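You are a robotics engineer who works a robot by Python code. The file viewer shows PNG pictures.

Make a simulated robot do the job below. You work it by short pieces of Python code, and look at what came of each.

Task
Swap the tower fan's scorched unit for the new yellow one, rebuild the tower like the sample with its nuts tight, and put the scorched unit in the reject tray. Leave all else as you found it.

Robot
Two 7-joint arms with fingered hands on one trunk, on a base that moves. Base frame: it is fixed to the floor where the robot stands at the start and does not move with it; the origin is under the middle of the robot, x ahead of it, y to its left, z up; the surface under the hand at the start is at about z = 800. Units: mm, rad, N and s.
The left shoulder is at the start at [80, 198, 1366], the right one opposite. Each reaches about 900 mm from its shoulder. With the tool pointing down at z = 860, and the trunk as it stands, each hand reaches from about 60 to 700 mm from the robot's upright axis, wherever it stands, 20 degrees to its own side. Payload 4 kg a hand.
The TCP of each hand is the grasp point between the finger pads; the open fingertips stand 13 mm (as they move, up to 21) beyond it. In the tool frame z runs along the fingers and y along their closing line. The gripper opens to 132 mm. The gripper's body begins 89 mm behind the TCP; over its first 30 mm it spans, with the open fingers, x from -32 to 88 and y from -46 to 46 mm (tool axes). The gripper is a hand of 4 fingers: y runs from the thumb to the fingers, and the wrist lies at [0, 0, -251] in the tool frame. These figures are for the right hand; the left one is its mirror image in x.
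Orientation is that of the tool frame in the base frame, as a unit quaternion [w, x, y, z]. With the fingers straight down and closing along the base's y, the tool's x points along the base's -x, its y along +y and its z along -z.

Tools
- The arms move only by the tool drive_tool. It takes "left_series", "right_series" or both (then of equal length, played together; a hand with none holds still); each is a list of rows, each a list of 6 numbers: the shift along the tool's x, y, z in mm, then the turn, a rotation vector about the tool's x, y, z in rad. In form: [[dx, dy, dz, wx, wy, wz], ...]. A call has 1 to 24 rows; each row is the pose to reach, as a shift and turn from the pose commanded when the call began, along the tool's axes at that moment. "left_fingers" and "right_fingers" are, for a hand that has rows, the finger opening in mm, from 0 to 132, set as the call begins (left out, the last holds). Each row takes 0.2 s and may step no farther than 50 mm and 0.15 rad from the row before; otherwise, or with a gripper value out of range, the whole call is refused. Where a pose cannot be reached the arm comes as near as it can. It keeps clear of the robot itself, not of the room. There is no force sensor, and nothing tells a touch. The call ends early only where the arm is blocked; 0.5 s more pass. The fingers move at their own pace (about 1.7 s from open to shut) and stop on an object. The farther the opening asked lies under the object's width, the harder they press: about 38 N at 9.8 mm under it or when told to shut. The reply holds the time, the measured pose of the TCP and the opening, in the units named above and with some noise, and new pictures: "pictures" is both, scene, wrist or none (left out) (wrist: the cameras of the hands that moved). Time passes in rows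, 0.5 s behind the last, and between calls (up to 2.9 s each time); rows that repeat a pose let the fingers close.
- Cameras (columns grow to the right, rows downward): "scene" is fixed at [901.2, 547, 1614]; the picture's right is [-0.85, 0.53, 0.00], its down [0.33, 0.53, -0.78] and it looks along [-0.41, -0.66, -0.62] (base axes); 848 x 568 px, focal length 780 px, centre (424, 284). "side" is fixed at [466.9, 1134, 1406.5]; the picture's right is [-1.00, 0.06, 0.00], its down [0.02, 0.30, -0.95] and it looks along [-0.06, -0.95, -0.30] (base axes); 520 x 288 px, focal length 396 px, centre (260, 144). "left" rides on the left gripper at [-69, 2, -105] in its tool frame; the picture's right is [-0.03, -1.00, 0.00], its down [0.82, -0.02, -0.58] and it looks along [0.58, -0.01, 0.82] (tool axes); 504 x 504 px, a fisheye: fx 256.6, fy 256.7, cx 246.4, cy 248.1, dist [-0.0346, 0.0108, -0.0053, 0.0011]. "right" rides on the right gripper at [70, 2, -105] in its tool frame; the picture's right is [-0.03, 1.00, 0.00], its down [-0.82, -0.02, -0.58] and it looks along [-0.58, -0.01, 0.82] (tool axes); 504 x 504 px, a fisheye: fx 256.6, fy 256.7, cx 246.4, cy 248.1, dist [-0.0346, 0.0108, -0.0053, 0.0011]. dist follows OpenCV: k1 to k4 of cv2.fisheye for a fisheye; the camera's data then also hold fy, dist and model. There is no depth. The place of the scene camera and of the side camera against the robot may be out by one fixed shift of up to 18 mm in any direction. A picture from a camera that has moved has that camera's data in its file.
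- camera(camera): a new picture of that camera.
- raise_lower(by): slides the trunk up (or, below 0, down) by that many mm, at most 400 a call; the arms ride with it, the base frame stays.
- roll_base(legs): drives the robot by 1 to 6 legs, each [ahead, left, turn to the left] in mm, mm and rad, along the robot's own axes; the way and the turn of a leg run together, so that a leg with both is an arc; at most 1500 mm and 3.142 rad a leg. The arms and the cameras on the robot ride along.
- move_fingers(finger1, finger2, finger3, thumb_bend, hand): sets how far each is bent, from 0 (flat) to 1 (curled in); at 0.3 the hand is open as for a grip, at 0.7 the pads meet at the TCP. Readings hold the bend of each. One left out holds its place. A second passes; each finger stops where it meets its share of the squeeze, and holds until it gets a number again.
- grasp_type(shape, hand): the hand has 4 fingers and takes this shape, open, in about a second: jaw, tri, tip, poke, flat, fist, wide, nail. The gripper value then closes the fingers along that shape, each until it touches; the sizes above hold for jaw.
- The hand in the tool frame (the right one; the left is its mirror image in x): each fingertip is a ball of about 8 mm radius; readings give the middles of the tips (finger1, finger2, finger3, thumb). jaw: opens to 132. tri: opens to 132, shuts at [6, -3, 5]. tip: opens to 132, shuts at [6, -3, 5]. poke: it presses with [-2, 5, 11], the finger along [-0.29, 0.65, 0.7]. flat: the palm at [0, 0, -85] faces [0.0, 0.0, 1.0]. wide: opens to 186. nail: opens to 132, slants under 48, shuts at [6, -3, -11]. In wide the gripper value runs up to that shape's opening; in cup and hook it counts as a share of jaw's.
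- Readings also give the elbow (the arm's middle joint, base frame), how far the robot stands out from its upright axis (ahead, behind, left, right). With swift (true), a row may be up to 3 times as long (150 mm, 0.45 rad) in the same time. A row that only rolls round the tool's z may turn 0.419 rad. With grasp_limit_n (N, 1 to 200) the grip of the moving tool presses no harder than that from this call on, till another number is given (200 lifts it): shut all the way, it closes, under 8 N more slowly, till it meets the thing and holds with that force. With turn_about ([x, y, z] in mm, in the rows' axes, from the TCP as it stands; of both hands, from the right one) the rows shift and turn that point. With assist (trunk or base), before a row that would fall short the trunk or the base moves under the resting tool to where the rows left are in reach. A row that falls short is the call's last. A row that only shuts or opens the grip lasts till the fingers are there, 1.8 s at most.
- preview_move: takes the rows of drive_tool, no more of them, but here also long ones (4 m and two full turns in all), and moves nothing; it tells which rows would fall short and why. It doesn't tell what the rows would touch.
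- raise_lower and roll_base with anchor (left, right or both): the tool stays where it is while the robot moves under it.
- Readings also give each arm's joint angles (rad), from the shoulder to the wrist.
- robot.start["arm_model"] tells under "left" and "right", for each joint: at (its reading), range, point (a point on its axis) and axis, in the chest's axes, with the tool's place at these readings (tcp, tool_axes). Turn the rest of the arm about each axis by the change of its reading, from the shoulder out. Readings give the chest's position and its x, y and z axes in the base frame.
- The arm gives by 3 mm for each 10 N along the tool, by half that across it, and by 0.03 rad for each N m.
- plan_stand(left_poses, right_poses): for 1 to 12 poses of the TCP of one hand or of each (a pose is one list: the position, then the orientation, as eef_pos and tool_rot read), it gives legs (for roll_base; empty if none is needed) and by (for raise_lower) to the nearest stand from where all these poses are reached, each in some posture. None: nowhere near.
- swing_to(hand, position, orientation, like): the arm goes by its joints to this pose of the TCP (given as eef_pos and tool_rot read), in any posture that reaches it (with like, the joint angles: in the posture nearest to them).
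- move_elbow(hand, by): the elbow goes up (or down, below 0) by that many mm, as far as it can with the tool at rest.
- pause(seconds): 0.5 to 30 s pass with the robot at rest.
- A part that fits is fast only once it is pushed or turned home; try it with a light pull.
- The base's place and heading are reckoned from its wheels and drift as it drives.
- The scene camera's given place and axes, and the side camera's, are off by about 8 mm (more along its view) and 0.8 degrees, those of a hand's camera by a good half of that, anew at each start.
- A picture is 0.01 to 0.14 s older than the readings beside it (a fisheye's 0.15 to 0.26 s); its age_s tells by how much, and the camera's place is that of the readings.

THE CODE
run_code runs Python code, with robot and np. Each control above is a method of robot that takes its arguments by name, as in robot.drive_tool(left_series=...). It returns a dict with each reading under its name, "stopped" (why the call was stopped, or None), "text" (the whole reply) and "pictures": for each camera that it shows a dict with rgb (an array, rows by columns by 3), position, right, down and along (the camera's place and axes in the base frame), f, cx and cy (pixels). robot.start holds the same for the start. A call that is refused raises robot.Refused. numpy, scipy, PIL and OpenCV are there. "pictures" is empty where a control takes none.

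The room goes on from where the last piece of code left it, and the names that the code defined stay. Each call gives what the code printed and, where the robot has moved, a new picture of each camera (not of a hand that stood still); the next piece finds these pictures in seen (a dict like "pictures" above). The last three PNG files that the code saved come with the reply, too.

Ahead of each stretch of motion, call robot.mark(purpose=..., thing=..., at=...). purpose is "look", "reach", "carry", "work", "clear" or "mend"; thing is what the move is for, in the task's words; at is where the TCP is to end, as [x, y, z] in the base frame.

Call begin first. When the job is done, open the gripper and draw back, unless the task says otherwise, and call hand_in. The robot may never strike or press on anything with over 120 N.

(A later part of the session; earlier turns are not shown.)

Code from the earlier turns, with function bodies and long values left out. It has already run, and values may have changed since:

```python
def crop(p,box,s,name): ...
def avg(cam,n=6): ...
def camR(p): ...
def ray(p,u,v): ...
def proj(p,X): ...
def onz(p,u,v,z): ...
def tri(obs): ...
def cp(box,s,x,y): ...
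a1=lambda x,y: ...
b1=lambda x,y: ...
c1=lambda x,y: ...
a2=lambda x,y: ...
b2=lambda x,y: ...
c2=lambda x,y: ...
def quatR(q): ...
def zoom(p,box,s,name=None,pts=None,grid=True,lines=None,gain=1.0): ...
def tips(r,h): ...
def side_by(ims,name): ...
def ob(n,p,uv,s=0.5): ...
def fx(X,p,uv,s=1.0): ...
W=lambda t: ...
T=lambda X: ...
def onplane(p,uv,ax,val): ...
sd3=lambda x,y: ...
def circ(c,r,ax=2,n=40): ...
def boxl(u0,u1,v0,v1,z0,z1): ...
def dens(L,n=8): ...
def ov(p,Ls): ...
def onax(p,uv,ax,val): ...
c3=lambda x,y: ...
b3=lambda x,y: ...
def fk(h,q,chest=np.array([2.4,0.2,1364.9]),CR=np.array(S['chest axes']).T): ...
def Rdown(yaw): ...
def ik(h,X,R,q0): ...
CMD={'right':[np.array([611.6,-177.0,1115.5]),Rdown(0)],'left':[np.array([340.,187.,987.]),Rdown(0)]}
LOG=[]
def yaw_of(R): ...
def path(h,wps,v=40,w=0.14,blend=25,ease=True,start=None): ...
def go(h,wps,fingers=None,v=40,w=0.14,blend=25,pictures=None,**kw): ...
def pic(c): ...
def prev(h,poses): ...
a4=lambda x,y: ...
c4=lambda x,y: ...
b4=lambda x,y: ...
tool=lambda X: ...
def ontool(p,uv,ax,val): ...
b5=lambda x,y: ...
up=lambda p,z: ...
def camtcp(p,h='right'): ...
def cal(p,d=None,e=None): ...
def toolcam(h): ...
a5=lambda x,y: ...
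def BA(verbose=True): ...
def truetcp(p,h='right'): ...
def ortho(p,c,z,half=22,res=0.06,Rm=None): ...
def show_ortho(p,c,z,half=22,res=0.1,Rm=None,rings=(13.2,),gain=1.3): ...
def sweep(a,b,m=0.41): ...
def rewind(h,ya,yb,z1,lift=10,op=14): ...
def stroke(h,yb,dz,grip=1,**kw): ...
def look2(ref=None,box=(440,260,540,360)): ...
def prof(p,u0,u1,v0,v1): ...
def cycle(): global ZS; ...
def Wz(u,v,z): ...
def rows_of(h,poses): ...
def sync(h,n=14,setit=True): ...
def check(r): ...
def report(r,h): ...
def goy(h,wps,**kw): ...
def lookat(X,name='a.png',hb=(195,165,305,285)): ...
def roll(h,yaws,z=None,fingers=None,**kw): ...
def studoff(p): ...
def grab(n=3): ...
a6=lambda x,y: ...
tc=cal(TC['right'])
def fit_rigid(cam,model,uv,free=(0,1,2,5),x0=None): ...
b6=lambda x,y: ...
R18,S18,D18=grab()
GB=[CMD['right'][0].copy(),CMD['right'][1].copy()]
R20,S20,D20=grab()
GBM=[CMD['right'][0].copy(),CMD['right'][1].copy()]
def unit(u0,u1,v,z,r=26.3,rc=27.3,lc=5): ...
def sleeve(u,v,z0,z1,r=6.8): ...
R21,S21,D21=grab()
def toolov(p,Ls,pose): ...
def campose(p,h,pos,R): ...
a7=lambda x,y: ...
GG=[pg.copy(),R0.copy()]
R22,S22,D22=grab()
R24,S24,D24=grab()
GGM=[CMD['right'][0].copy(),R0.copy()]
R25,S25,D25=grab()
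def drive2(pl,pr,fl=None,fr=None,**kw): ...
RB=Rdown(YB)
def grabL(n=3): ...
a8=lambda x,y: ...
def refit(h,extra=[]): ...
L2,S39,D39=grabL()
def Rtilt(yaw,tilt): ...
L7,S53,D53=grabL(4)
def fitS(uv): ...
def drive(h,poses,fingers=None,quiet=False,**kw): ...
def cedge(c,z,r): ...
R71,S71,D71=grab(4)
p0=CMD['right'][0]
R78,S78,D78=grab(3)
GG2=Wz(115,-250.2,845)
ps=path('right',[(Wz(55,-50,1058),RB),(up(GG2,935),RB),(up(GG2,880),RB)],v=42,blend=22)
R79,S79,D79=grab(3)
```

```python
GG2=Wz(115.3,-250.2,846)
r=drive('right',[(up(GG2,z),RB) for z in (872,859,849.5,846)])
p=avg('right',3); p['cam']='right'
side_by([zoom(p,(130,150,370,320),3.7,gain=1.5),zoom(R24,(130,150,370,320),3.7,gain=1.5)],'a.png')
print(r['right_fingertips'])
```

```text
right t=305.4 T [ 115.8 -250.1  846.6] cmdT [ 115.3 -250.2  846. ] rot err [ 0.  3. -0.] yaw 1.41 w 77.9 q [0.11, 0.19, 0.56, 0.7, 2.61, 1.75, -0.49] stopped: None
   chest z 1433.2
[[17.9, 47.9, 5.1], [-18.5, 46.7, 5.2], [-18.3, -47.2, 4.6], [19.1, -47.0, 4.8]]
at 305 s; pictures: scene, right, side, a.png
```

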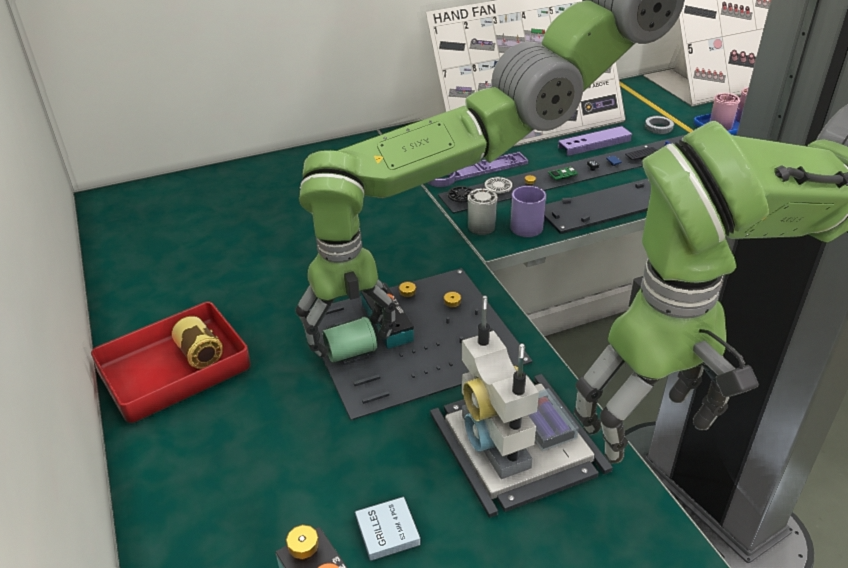

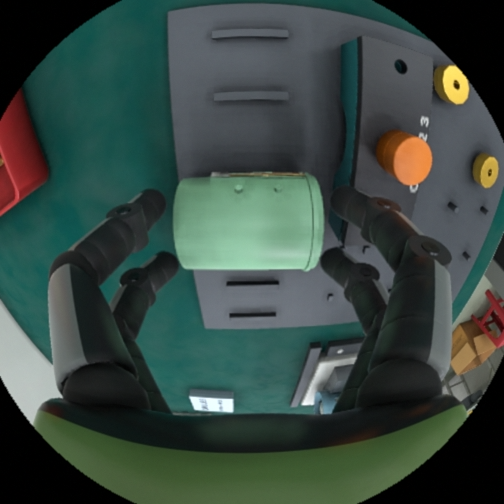

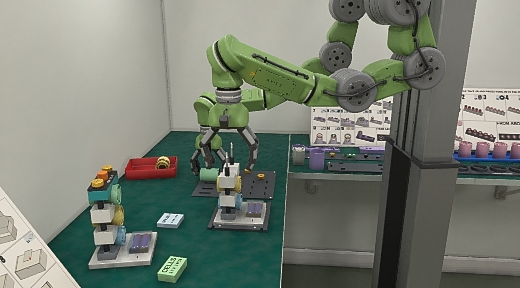

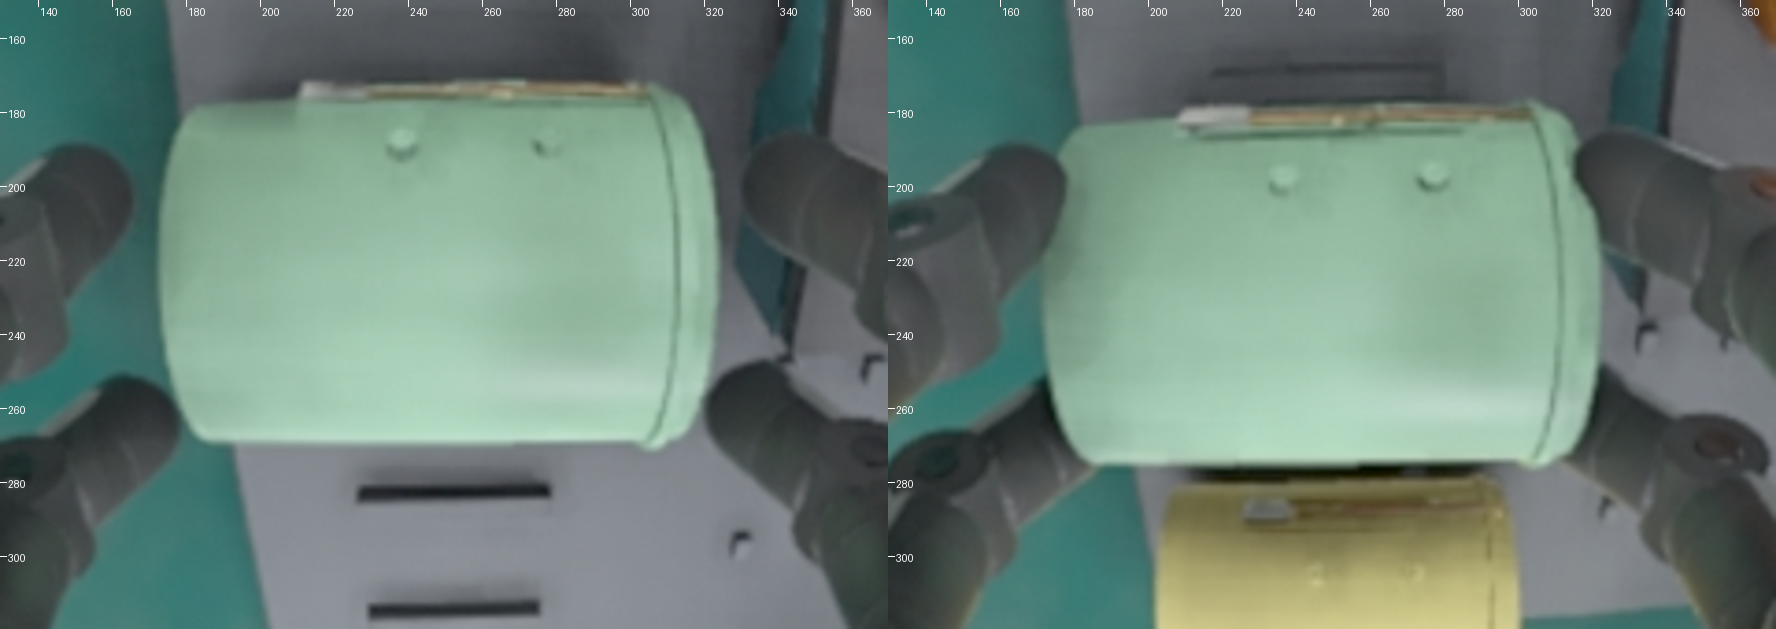

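```python
def axis_from(y1,y2,r,px=200):
    out=[]
    for y in (y1,y2):
        o,d=ray(tc,px,y); d=np.array([d[0],d[2]]); d/=np.linalg.norm(d); out.append(d)
    m=out[0]+out[1]; m/=np.linalg.norm(m); h=np.arccos(out[0]@out[1])/2
    return np.array([o[0],o[2]])+m*r/np.sin(h)
print(axis_from(177.8,269,25.2),axis_from(183,275.5,25.2))
```

```text
[-1.5 19.4] [-3.4 16.1]
at 305 s; pictures: none, as the robot has not moved
```

```python
GG2=Wz(115.3,-251,845.3)
r=drive('right',[(GG2,RB)],fingers=0,grasp_limit_n=14)
R80,S80,D80=grab(3)
side_by([zoom(R80,(130,150,370,320),3.7,gain=1.5),zoom(R22,(130,150,370,320),3.7,gain=1.5)],'a.png')
print(r['right_fingertips'])
print([(T(c[0]).round(1).tolist(),T(r_['right_eef_pos']).round(1).tolist(),r_['right_grip_width']) for h,c,r_ in LOG if h=='right' and abs(T(c[0])[1]+2)<3 and 975<c[0][2]<1040])
```

```text
right t=306.1 T [ 115.2 -251.2  845.7] cmdT [ 115.3 -251.   845.3] rot err [ 0.  0. -0.] yaw 1.41 w 66.5 q [0.11, 0.19, 0.56, 0.7, 2.61, 1.74, -0.49] stopped: None
   chest z 1433.2
[[17.9, 40.4, 5.2], [-17.8, 40.7, 4.8], [-18.8, -40.6, 5.1], [19.8, -40.3, 4.9]]
[([0.0, 0.0, 1035.0], [0.6, 1.2, 1035.3], 61.3), ([-0.8, -2.7, 1006.5], [0.3, -1.8, 1004.6], 61.3), ([-0.8, -2.7, 1006.5], [0.1, -1.6, 1004.8], 39.6), ([-0.7, -2.5, 1012.0], [-1.8, -3.2, 1011.4], 85.0), ([0.2, -2.2, 983.0], [0.0, -1.2, 982.3], 85.0), ([0.2, -2.2, 983.0], [0.2, -1.5, 982.2], 62.6), ([0.2, -2.2, 1008.0], [-0.2, -1.6, 1007.3], 62.6), ([70.0, -2.0, 1012.0], [69.6, -0.7, 1013.0], 62.4), ([-0.2, -0.8, 985.0], [-0.8, -1.3, 986.6], 79.2)]
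at 306 s; pictures: scene, right, side, a.png
```

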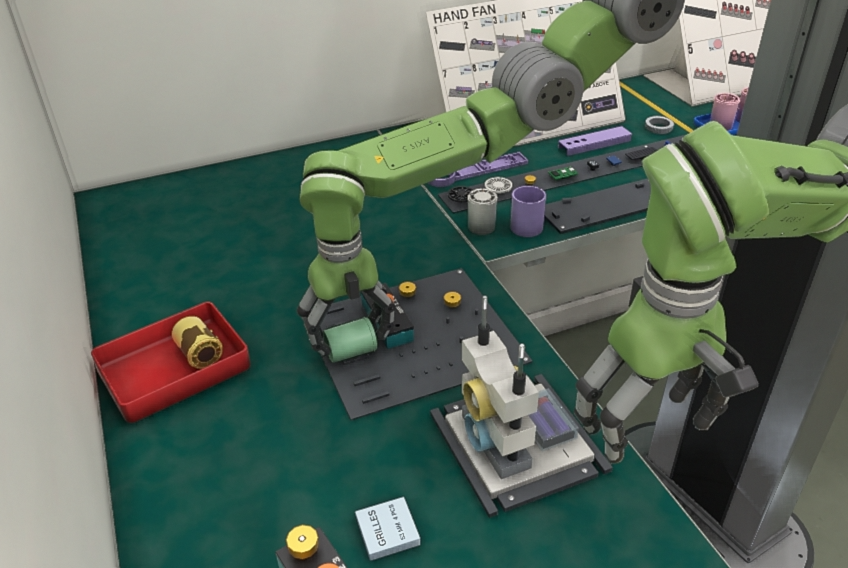

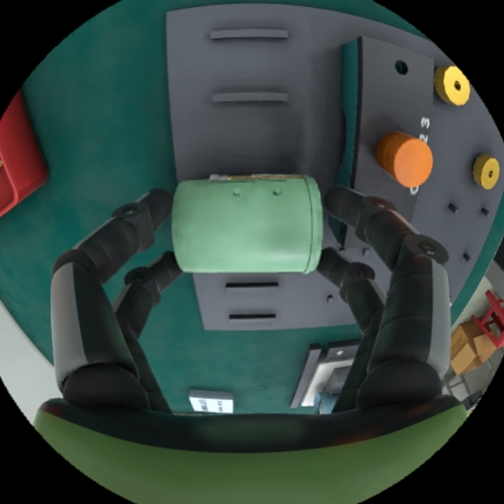

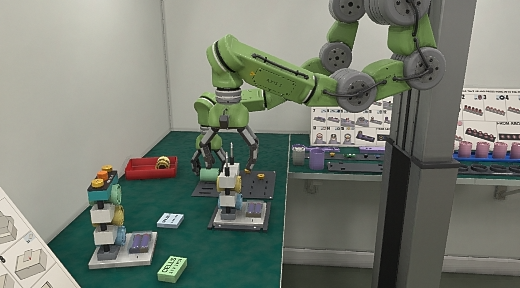

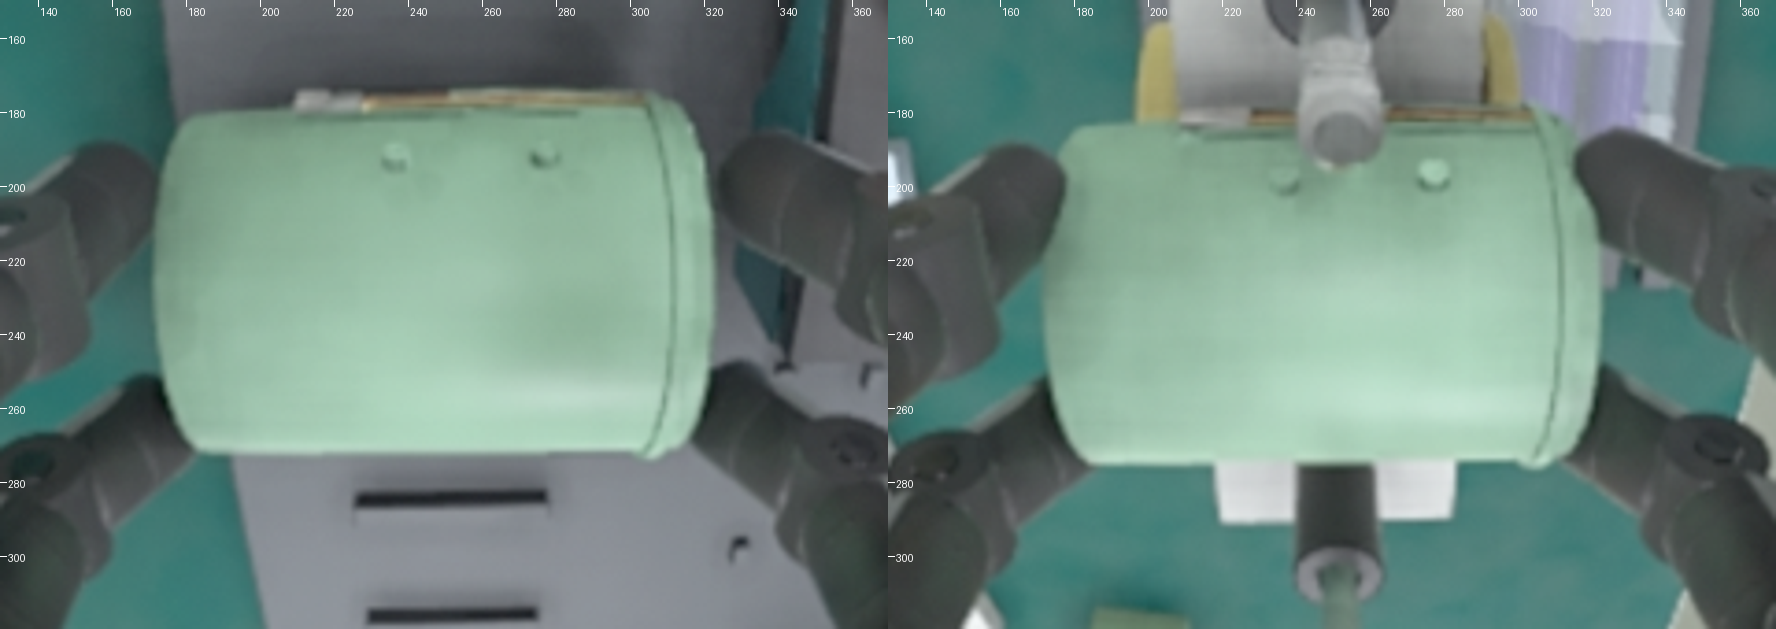

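```python
robot.mark(purpose='carry',thing='green unit',at=Wz(0,-1.5,984).tolist())
ps=[(GG2,RB),(up(GG2,850),RB)]+path('right',[(up(GG2,890),RB),(Wz(104,-40,1012),RB),(Wz(92,-1.5,1014),RB),(Wz(0,-1.5,1012),RB),(Wz(0,-1.5,993),RB)],v=34,blend=12,start=[up(GG2,850),RB]); print([T(p[0]).round(0).tolist() for p in ps])
r=drive('right',ps)
R81,S81,D81=grab(3)
side_by([zoom(R81,(130,100,370,340),3.7,gain=1.5),zoom(R22,(130,100,370,340),3.7,gain=1.5)],'a.png')
side_by([zoom(S81,(440,300,560,440),7,gain=1.3),zoom(S22,(440,300,560,440),7,gain=1.3)],'b.png')
print(r['right_fingertips'])
```

```text
[[115.0, -251.0, 845.0], [115.0, -251.0, 850.0], [115.0, -251.0, 866.0], [115.0, -244.0, 894.0], [113.0, -216.0, 910.0], [112.0, -189.0, 926.0], [110.0, -160.0, 942.0], [109.0, -133.0, 958.0], [107.0, -105.0, 974.0], [106.0, -77.0, 990.0], [104.0, -50.0, 1006.0], [98.0, -20.0, 1013.0], [80.0, -2.0, 1014.0], [47.0, -1.0, 1013.0], [16.0, -2.0, 1012.0], [0.0, -1.0, 1004.0], [-0.0, -2.0, 993.0]]
right t=310.6 T [ -1.3  -2.1 992.9] cmdT [ -0.   -1.5 993. ] rot err [ 0.  3. -0.] yaw 1.41 w 61.8 q [-0.49, -0.09, 1.02, 0.91, 2.27, 2.35, -0.22] stopped: None
   chest z 1432.6
[[17.9, 39.5, 4.8], [-18.4, 39.1, 5.0], [-17.6, -39.3, 5.2], [19.2, -39.0, 5.0]]
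at 311 s; pictures: scene, right, side, a.png, b.png
```

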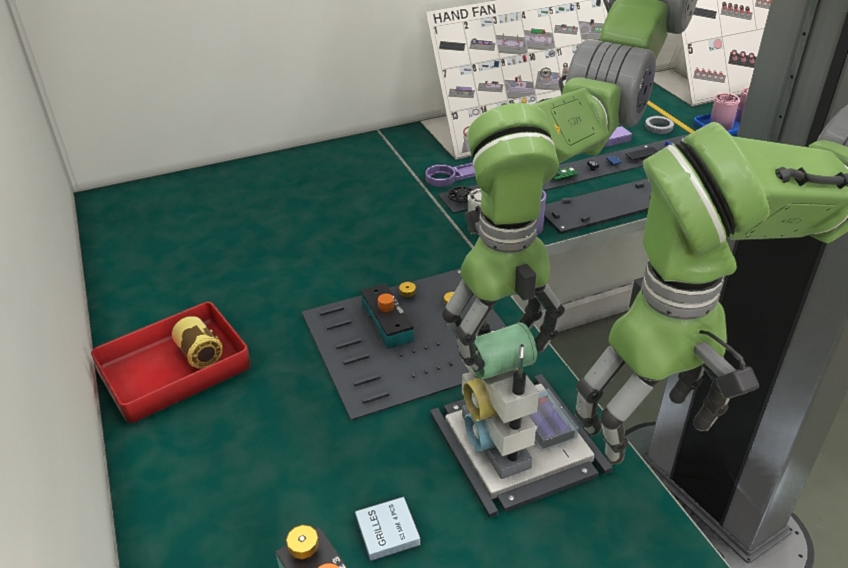

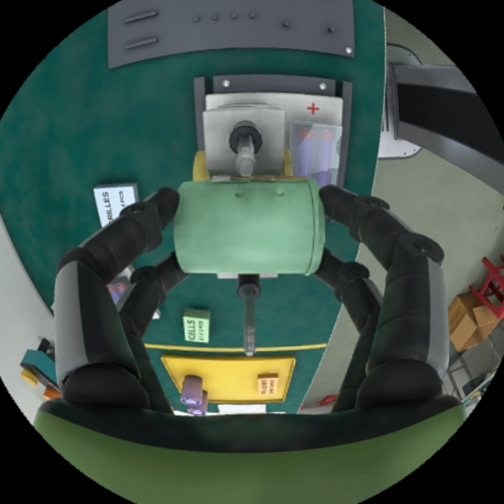

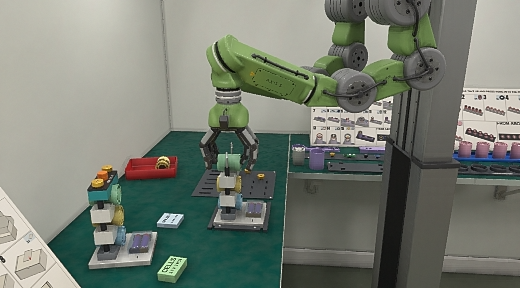

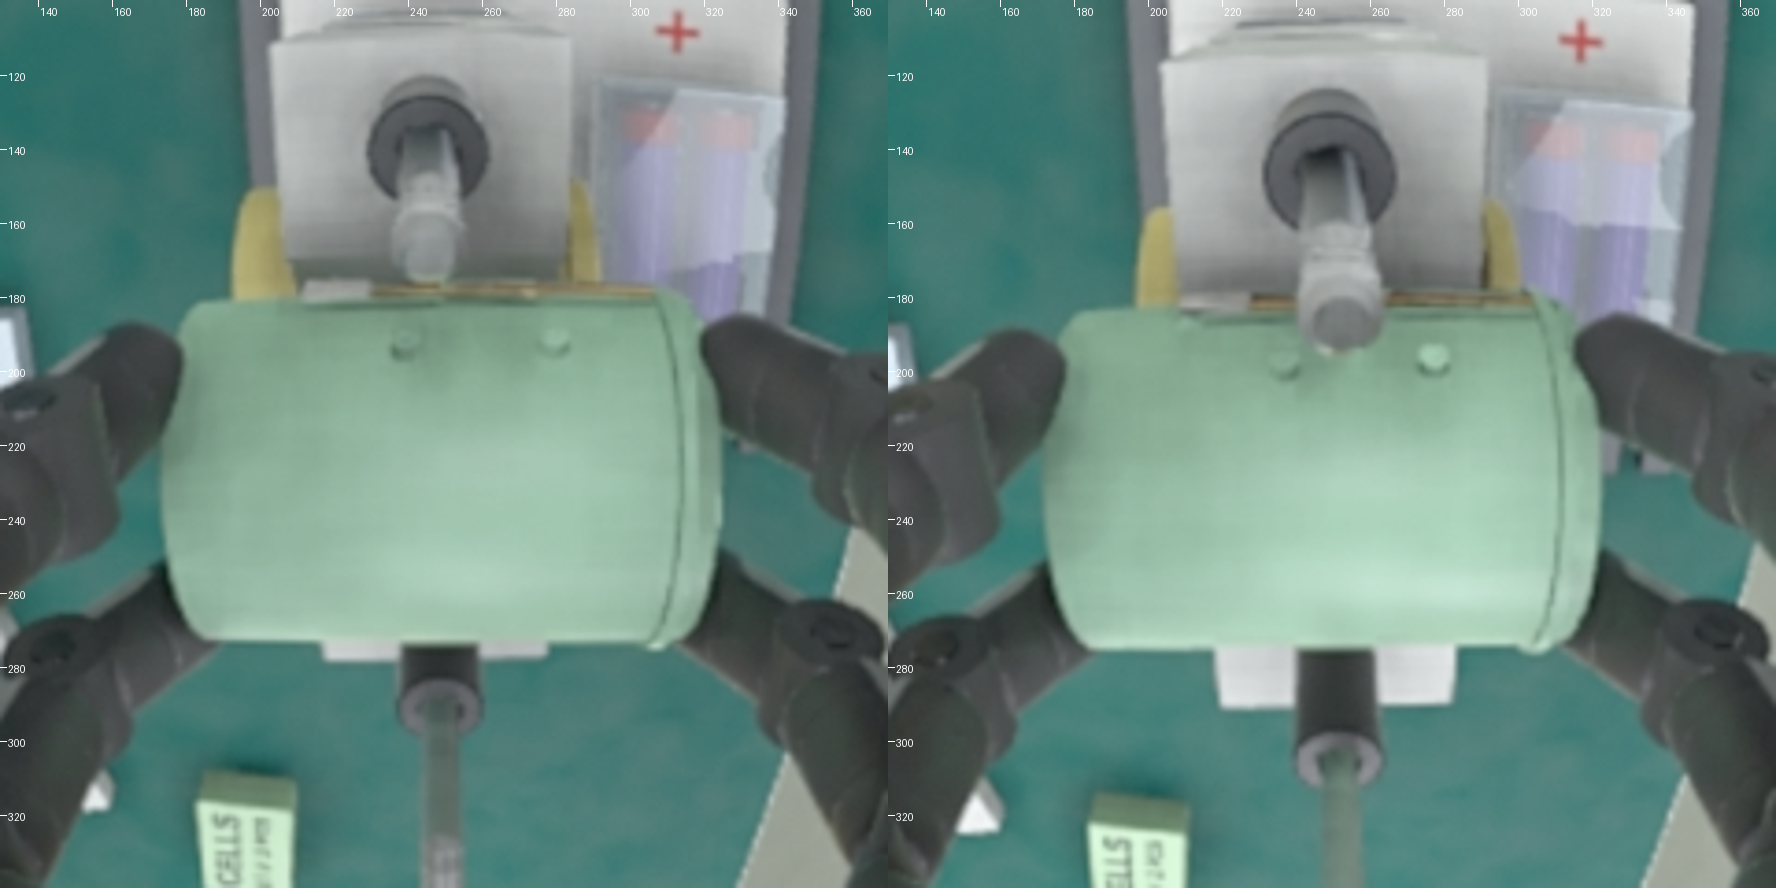

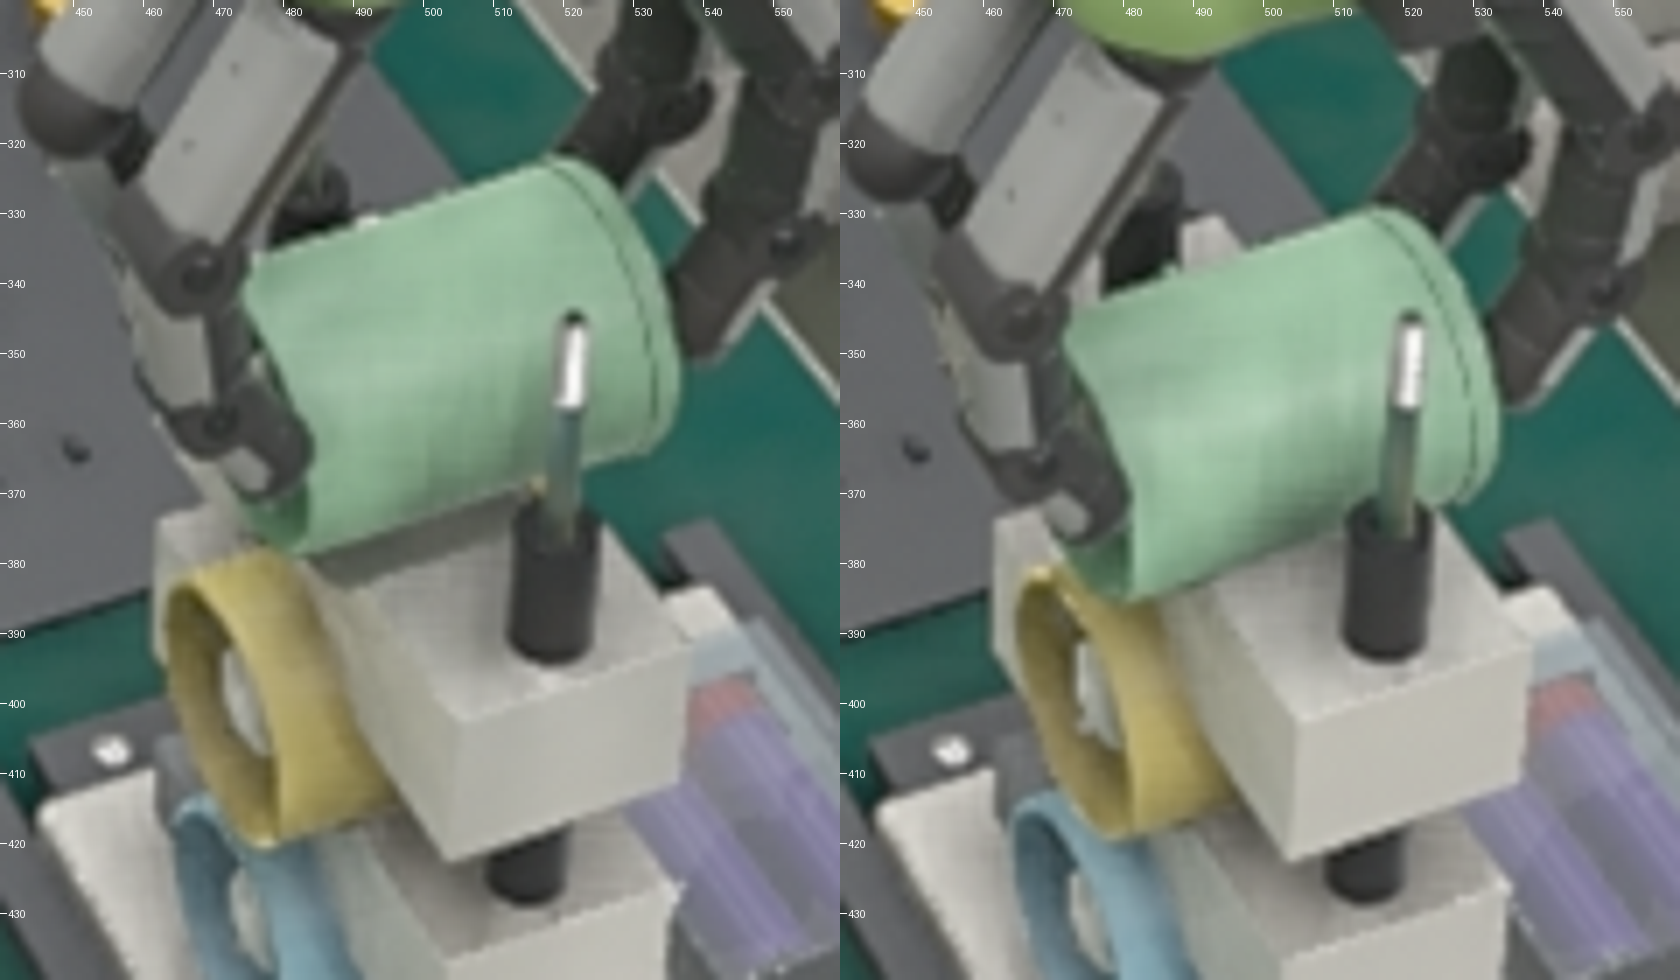

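```python
print(onz(tc,245.3,140.8,11.9),onz(tc,248.6,290.3,11.9),'| ref',onz(tc,249,146.5,1.2),onz(tc,251.7,304.8,1.2))
r=drive('right',[(Wz(1.4,-1.2,990.5),RB),(Wz(2.0,-1.2,986.5),RB),(Wz(2.0,-1.2,983.6),RB)])
R82,S82,D82=grab(3)
side_by([zoom(R82,(130,100,370,340),3.7,gain=1.5),zoom(R22,(130,100,370,340),3.7,gain=1.5)],'a.png')
side_by([zoom(S82,(440,300,560,440),7,gain=1.3),zoom(S22,(440,300,560,440),7,gain=1.3)],'b.png')
```

```text
[44.8 -0.6 11.9] [-45.6  -0.4  11.9] | ref [44.3  0.9  1.2] [-47.5   1.3   1.2]
right t=311.7 T [  0.4  -1.8 984. ] cmdT [  2.   -1.2 983.6] rot err [0. 3. 1.] yaw 1.42 w 61.8 q [-0.49, -0.07, 0.99, 0.91, 2.3, 2.31, -0.2] stopped: None
   chest z 1432.6
at 312 s; pictures: scene, right, side, a.png, b.png
```

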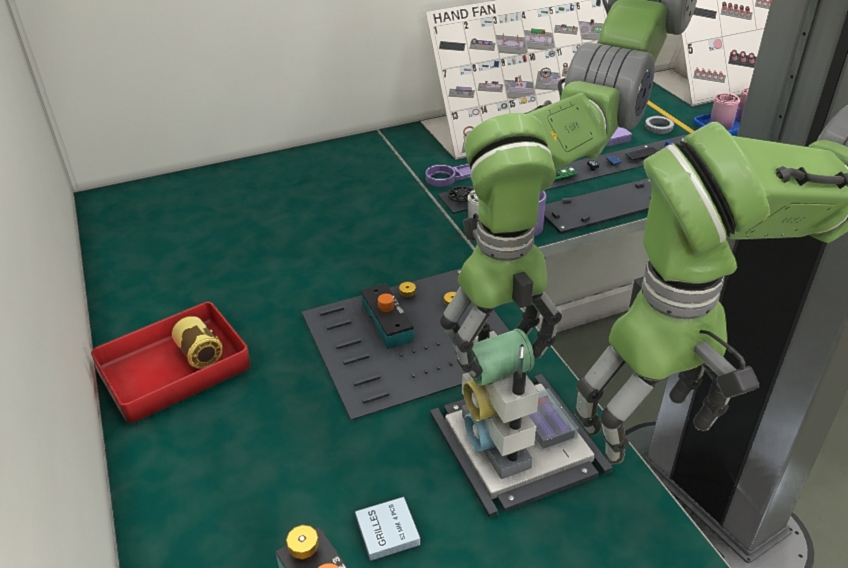

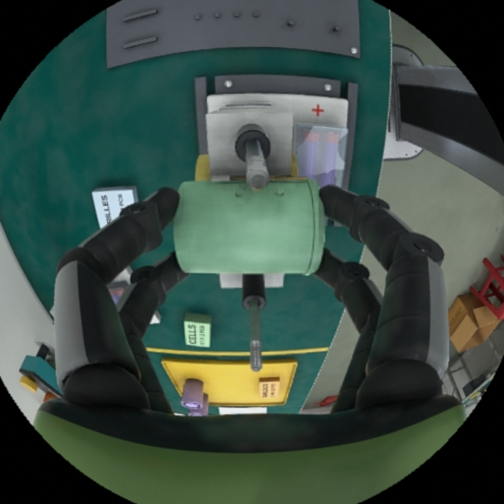

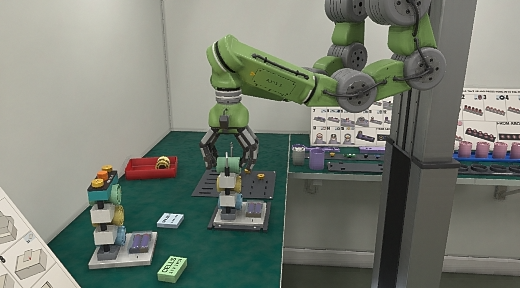

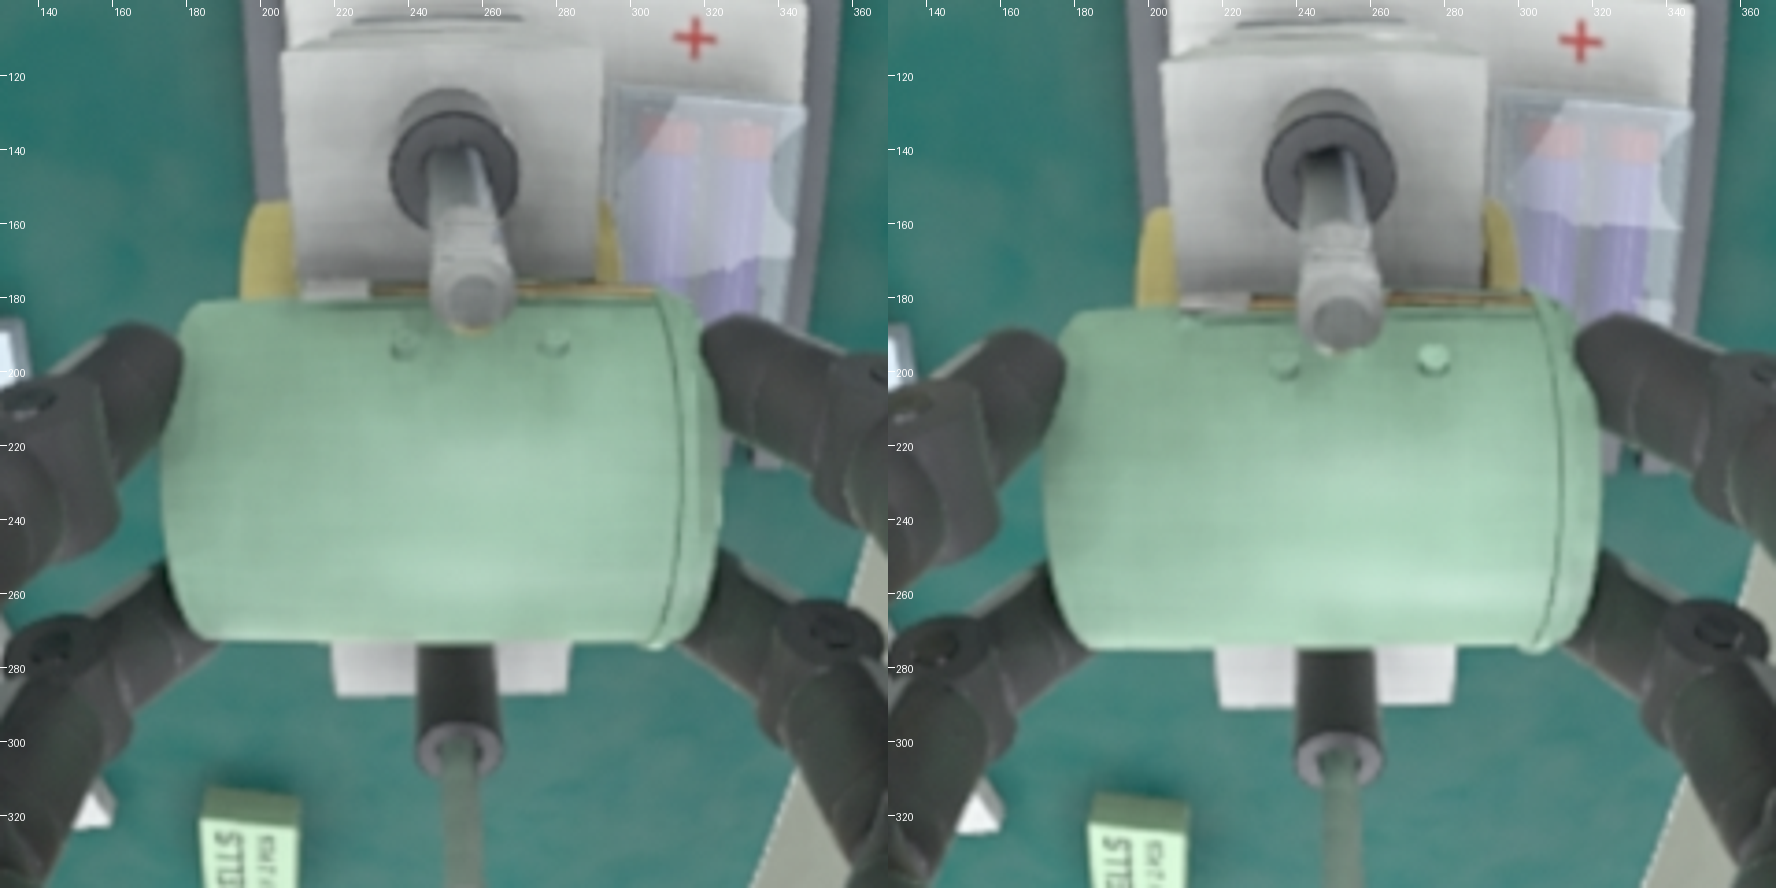

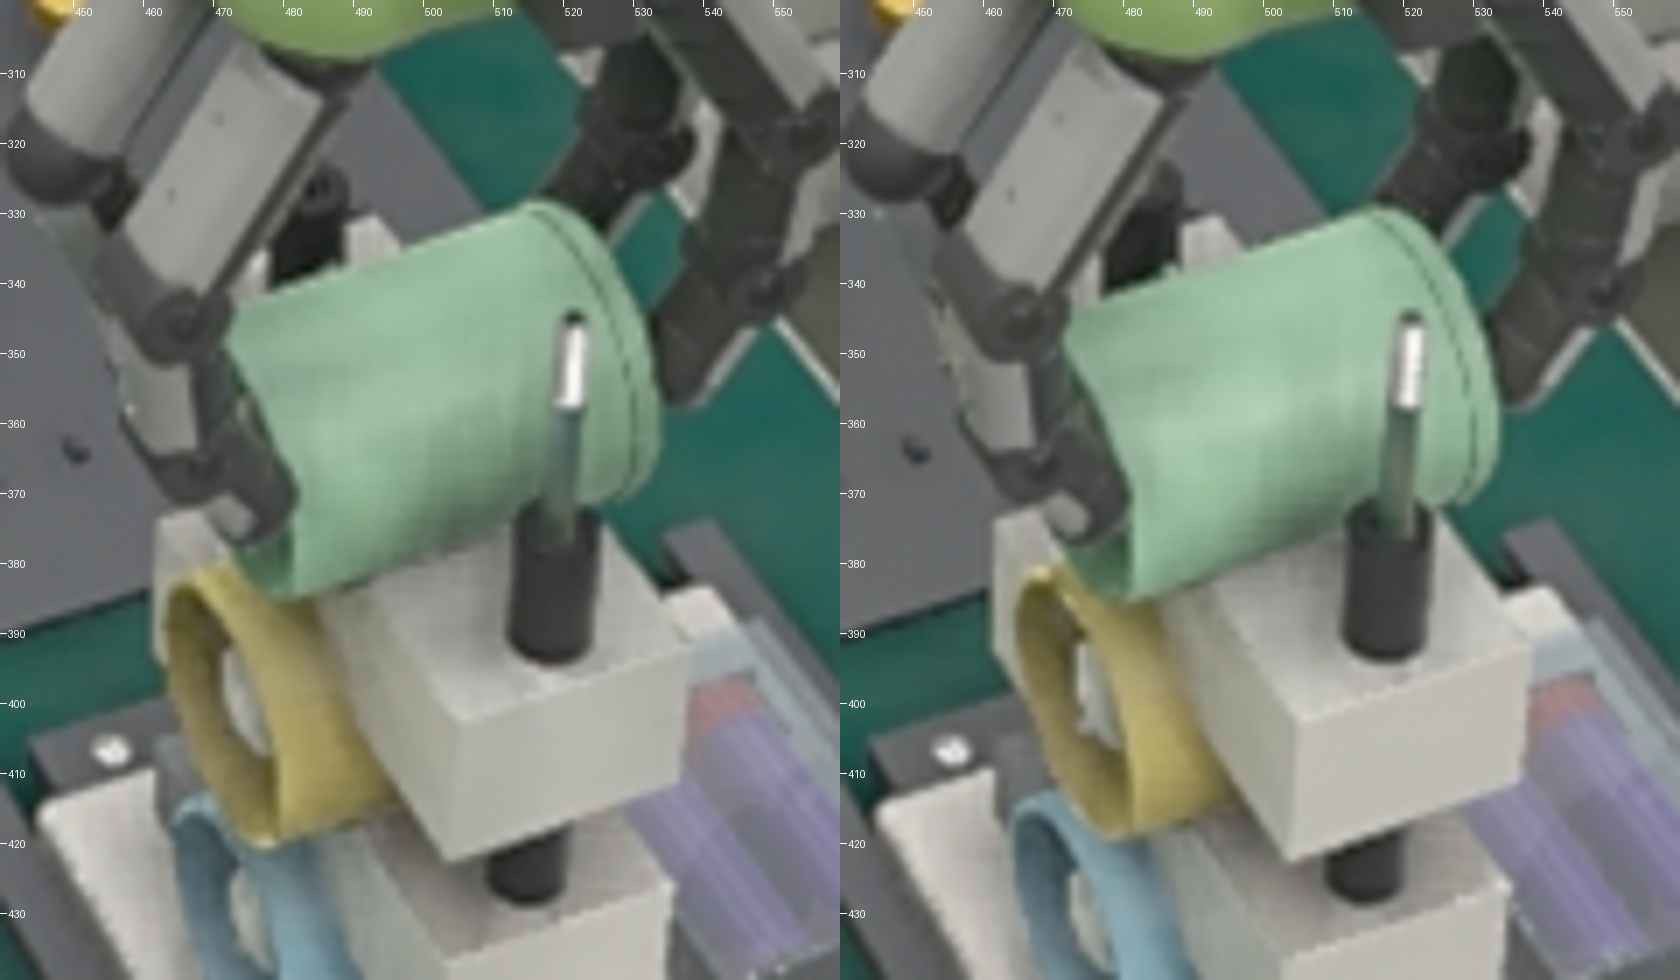

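```python
print(T(GBM[0]),T(GB[0]))
p0=CMD['right'][0]
robot.mark(purpose='clear',thing='green unit',at=Wz(2,-95,1020).tolist())
GB2=Wz(40,-295,827.5)
ps=[(up(p0,983),RB),(up(p0,984),RB)]+path('right',[(up(p0,1022),RB),(Wz(2,-100,1020),RB),(up(GB2,920),RB),(up(GB2,872),RB)],v=38,blend=16,start=[up(p0,984),RB]); print([T(p[0]).round(0).tolist() for p in ps])
r=drive('right',ps[:6],fingers=78)
robot.mark(purpose='reach',thing='top bar',at=GB2.tolist())
r=drive('right',ps[6:],fingers=62)
R83,S83,D83=grab(3)
side_by([zoom(R83,(150,60,350,340),3.7,gain=1.5),zoom(R20,(150,60,350,340),3.7,gain=1.5)],'a.png')
side_by([zoom(S83,(440,285,560,440),6,gain=1.3),zoom(S21,(440,285,560,440),6,gain=1.3)],'b.png')
print([(T(c[0]).round(1).tolist(),T(r_['right_eef_pos']).round(1).tolist(),r_['right_grip_width']) for h,c,r_ in LOG if h=='right' and abs(T(c[0])[1]+295)<3 and abs(T(c[0])[0]-40)<3])
```

```text
[  40.  -295.   823.5] [  -0.8   -2.7 1006.5]
[[2.0, -1.0, 983.0], [2.0, -1.0, 984.0], [2.0, -1.0, 1002.0], [2.0, -16.0, 1022.0], [2.0, -51.0, 1021.0], [2.0, -86.0, 1020.0], [6.0, -118.0, 1011.0], [12.0, -149.0, 995.0], [18.0, -180.0, 979.0], [24.0, -211.0, 963.0], [30.0, -242.0, 947.0], [36.0, -272.0, 932.0], [40.0, -294.0, 911.0], [40.0, -295.0, 884.0], [40.0, -295.0, 872.0]]
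right t=314.3 T [   1.3  -87.5 1020.8] cmdT [   2.   -86.  1020.2] rot err [ 3. -0. -0.] yaw 1.41 w 77.8 q [-0.32, -0.32, 1.25, 0.99, 2.18, 2.48, -0.49] stopped: None
   chest z 1432.6
right t=317.3 T [  39.6 -294.4  871.6] cmdT [  40. -295.  872.] rot err [ 0.  0. -0.] yaw 1.41 w 61.5 q [0.21, -0.24, 0.9, 0.92, 2.52, 1.92, -0.68] stopped: None
   chest z 1433.2
[([40.0, -295.0, 823.5], [40.2, -295.5, 827.3], 39.6), ([40.0, -295.0, 865.0], [39.4, -294.1, 864.7], 57.7), ([40.0, -295.0, 872.0], [39.6, -294.4, 871.6], 61.5)]
at 317 s; pictures: scene, right, side, a.png, b.png
```

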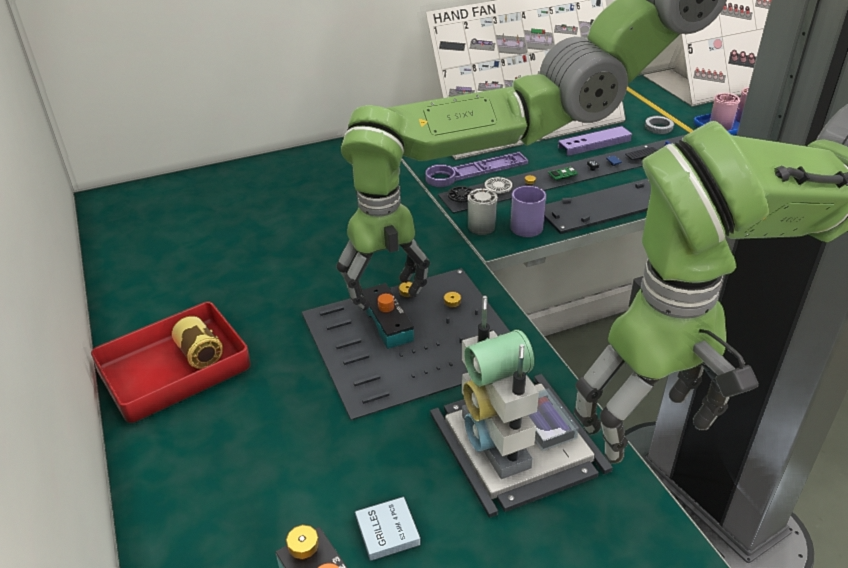

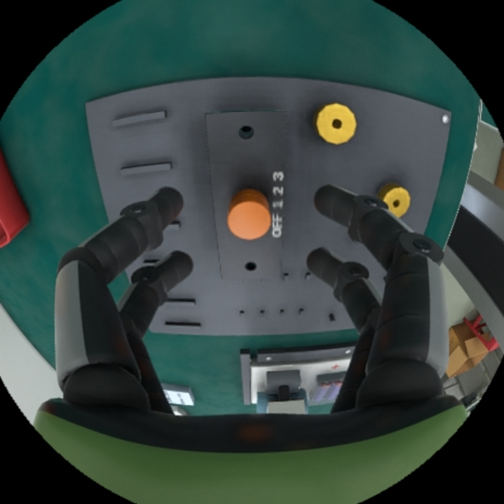

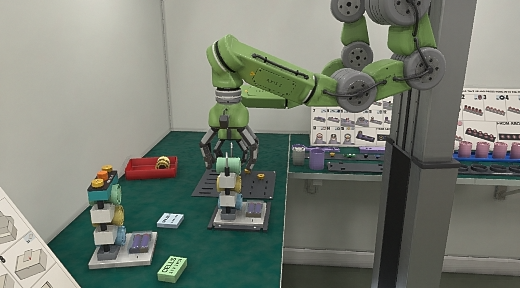

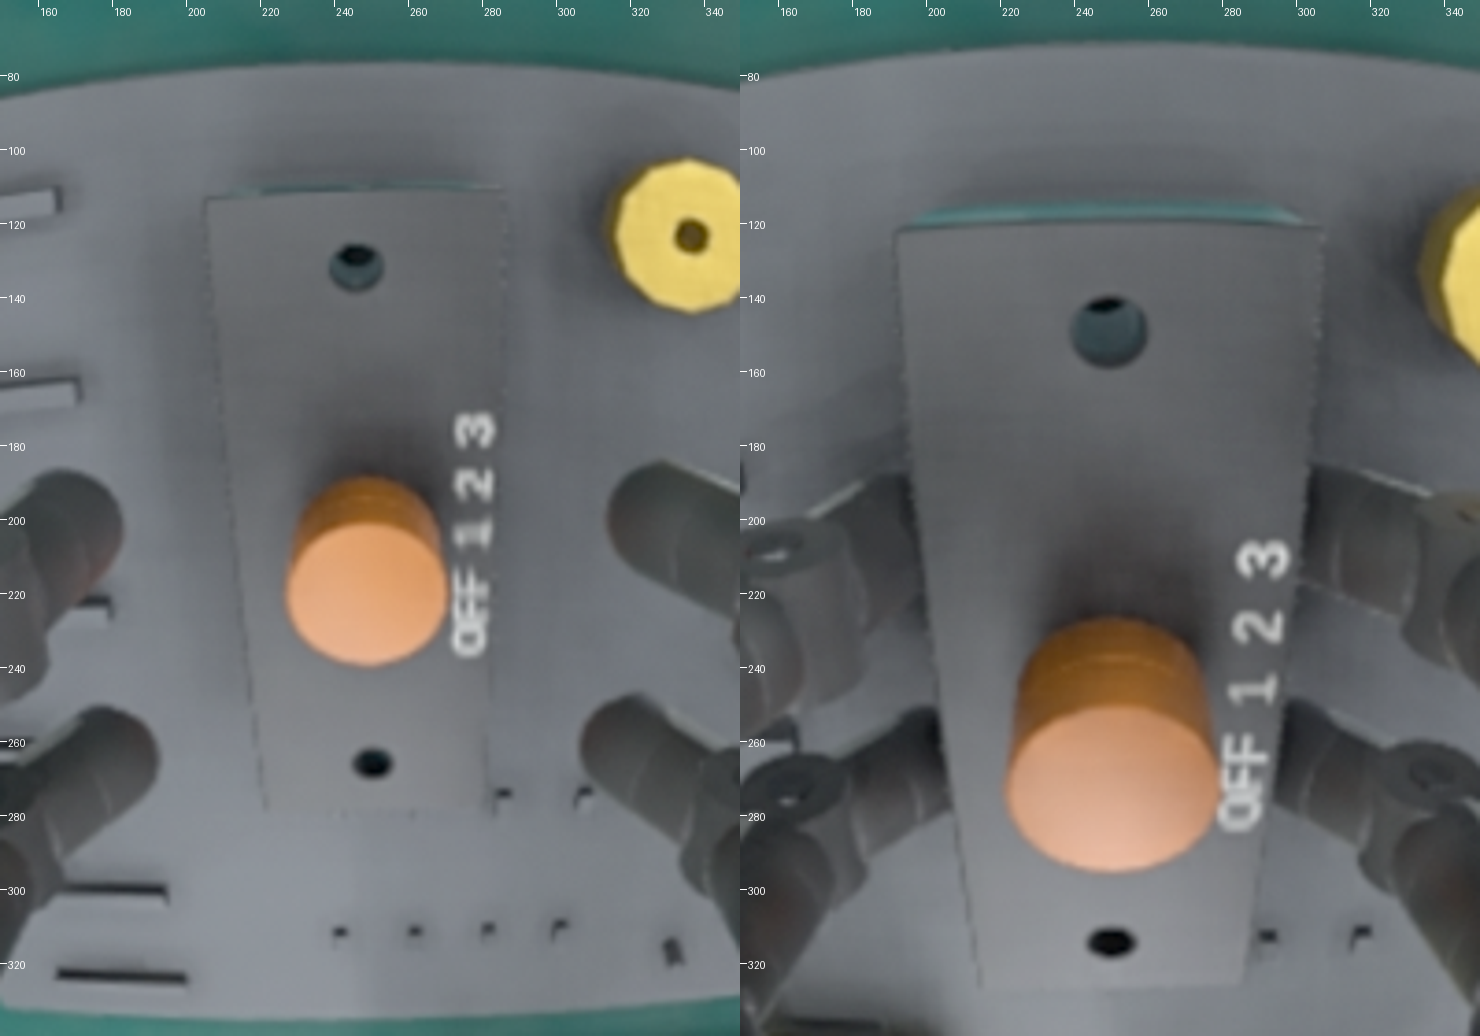

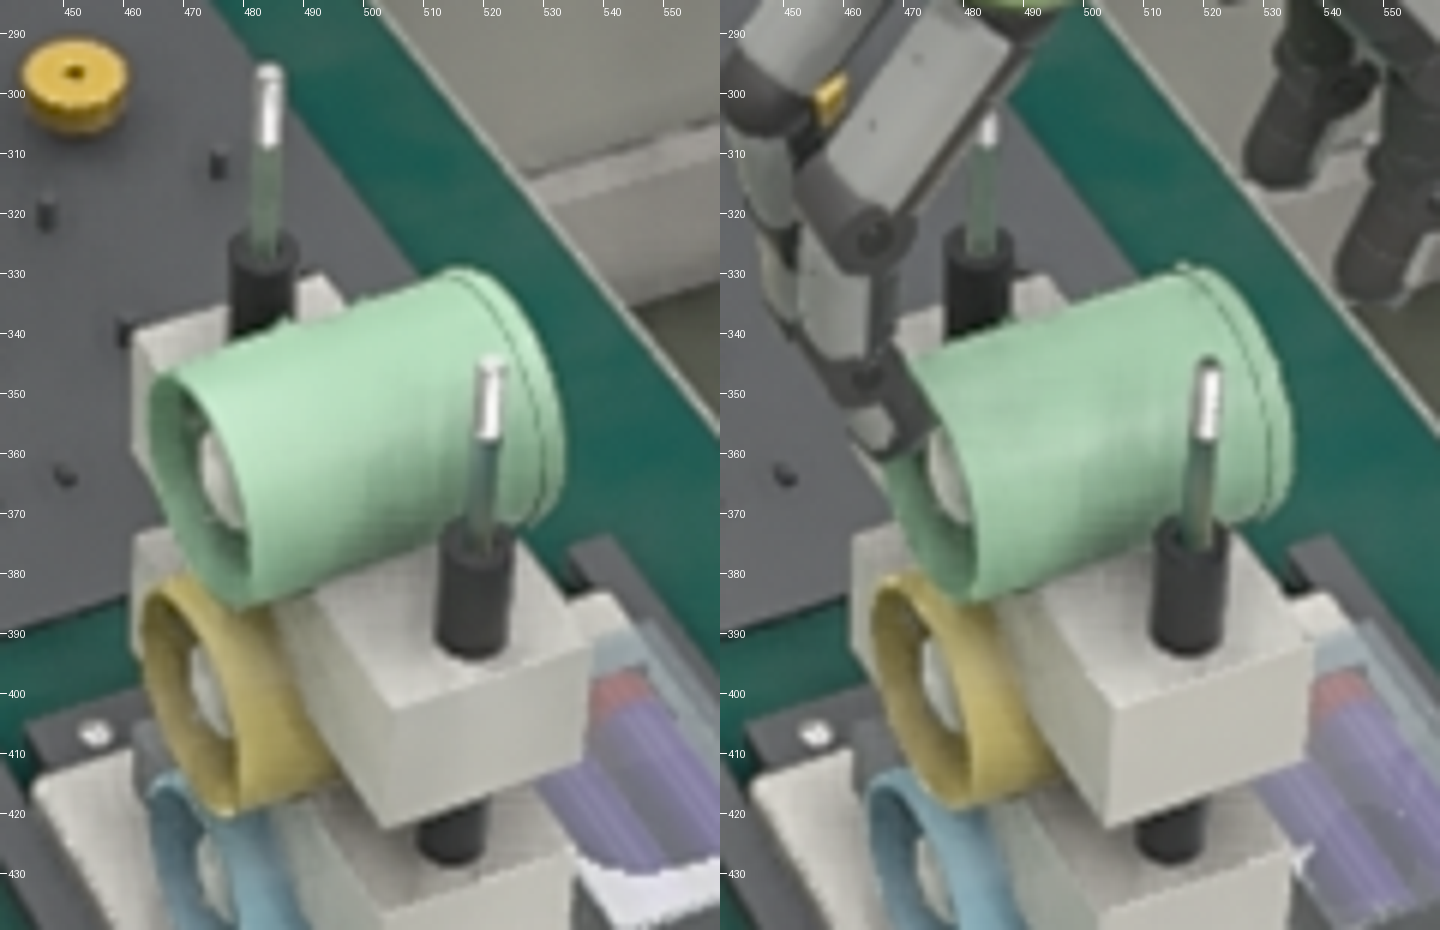

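```python
a=onz(tc,245.8,131.8,40.6); b=onz(tc,250.4,265.8,40.6); print(a,b,(a+b)/2,np.linalg.norm(a-b),np.arctan2(a[1]-b[1],a[0]-b[0]))
a0=onz(tc,249.3,149.3,-3.7); b0=onz(tc,250.2,314.2,-3.7); print('ref',a0,b0,(a0+b0)/2,np.linalg.norm(a0-b0),np.arctan2(a0[1]-b0[1],a0[0]-b0[0]))
```

```text
[44.8 -0.3 40.6] [-48.8   1.2  40.6] [-2.   0.4 40.6] 93.61093214111835 -0.015985379200153534
ref [44.1  0.9 -3.7] [-50.5   0.3  -3.7] [-3.2  0.6 -3.7] 94.62123825240575 0.0064482759065483085
at 317 s; pictures: none, as the robot has not moved
```

```python
GB2=Wz(39.7,-295.6,828)
r=drive('right',[(up(GB2,z),RB) for z in (864,849,835,828)])
r=drive('right',[(GB2,RB)],fingers=0,grasp_limit_n=22)
R84,S84,D84=grab(3)
side_by([zoom(R84,(150,60,350,340),3.7,gain=1.5),zoom(R18,(150,60,350,340),3.7,gain=1.5)],'a.png')
print(r['right_fingertips'])
```

```text
right t=318.3 T [  38.8 -295.5  828.9] cmdT [  39.7 -295.6  828. ] rot err [ 3.  5. -1.] yaw 1.41 w 61.5 q [0.22, -0.16, 0.76, 0.86, 2.6, 1.77, -0.61] stopped: None
   chest z 1433.2
right t=319.8 T [  38.7 -295.5  829.1] cmdT [  39.7 -295.6  828. ] rot err [ 2.  4. -1.] yaw 1.41 w 38.5 q [0.22, -0.17, 0.77, 0.87, 2.6, 1.76, -0.61] stopped: None
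   chest z 1433.2
[[17.9, 28.2, 5.2], [-18.1, 27.4, 5.3], [-17.8, -27.2, 4.4], [18.6, -26.3, 4.8]]
at 320 s; pictures: scene, right, side, a.png
```

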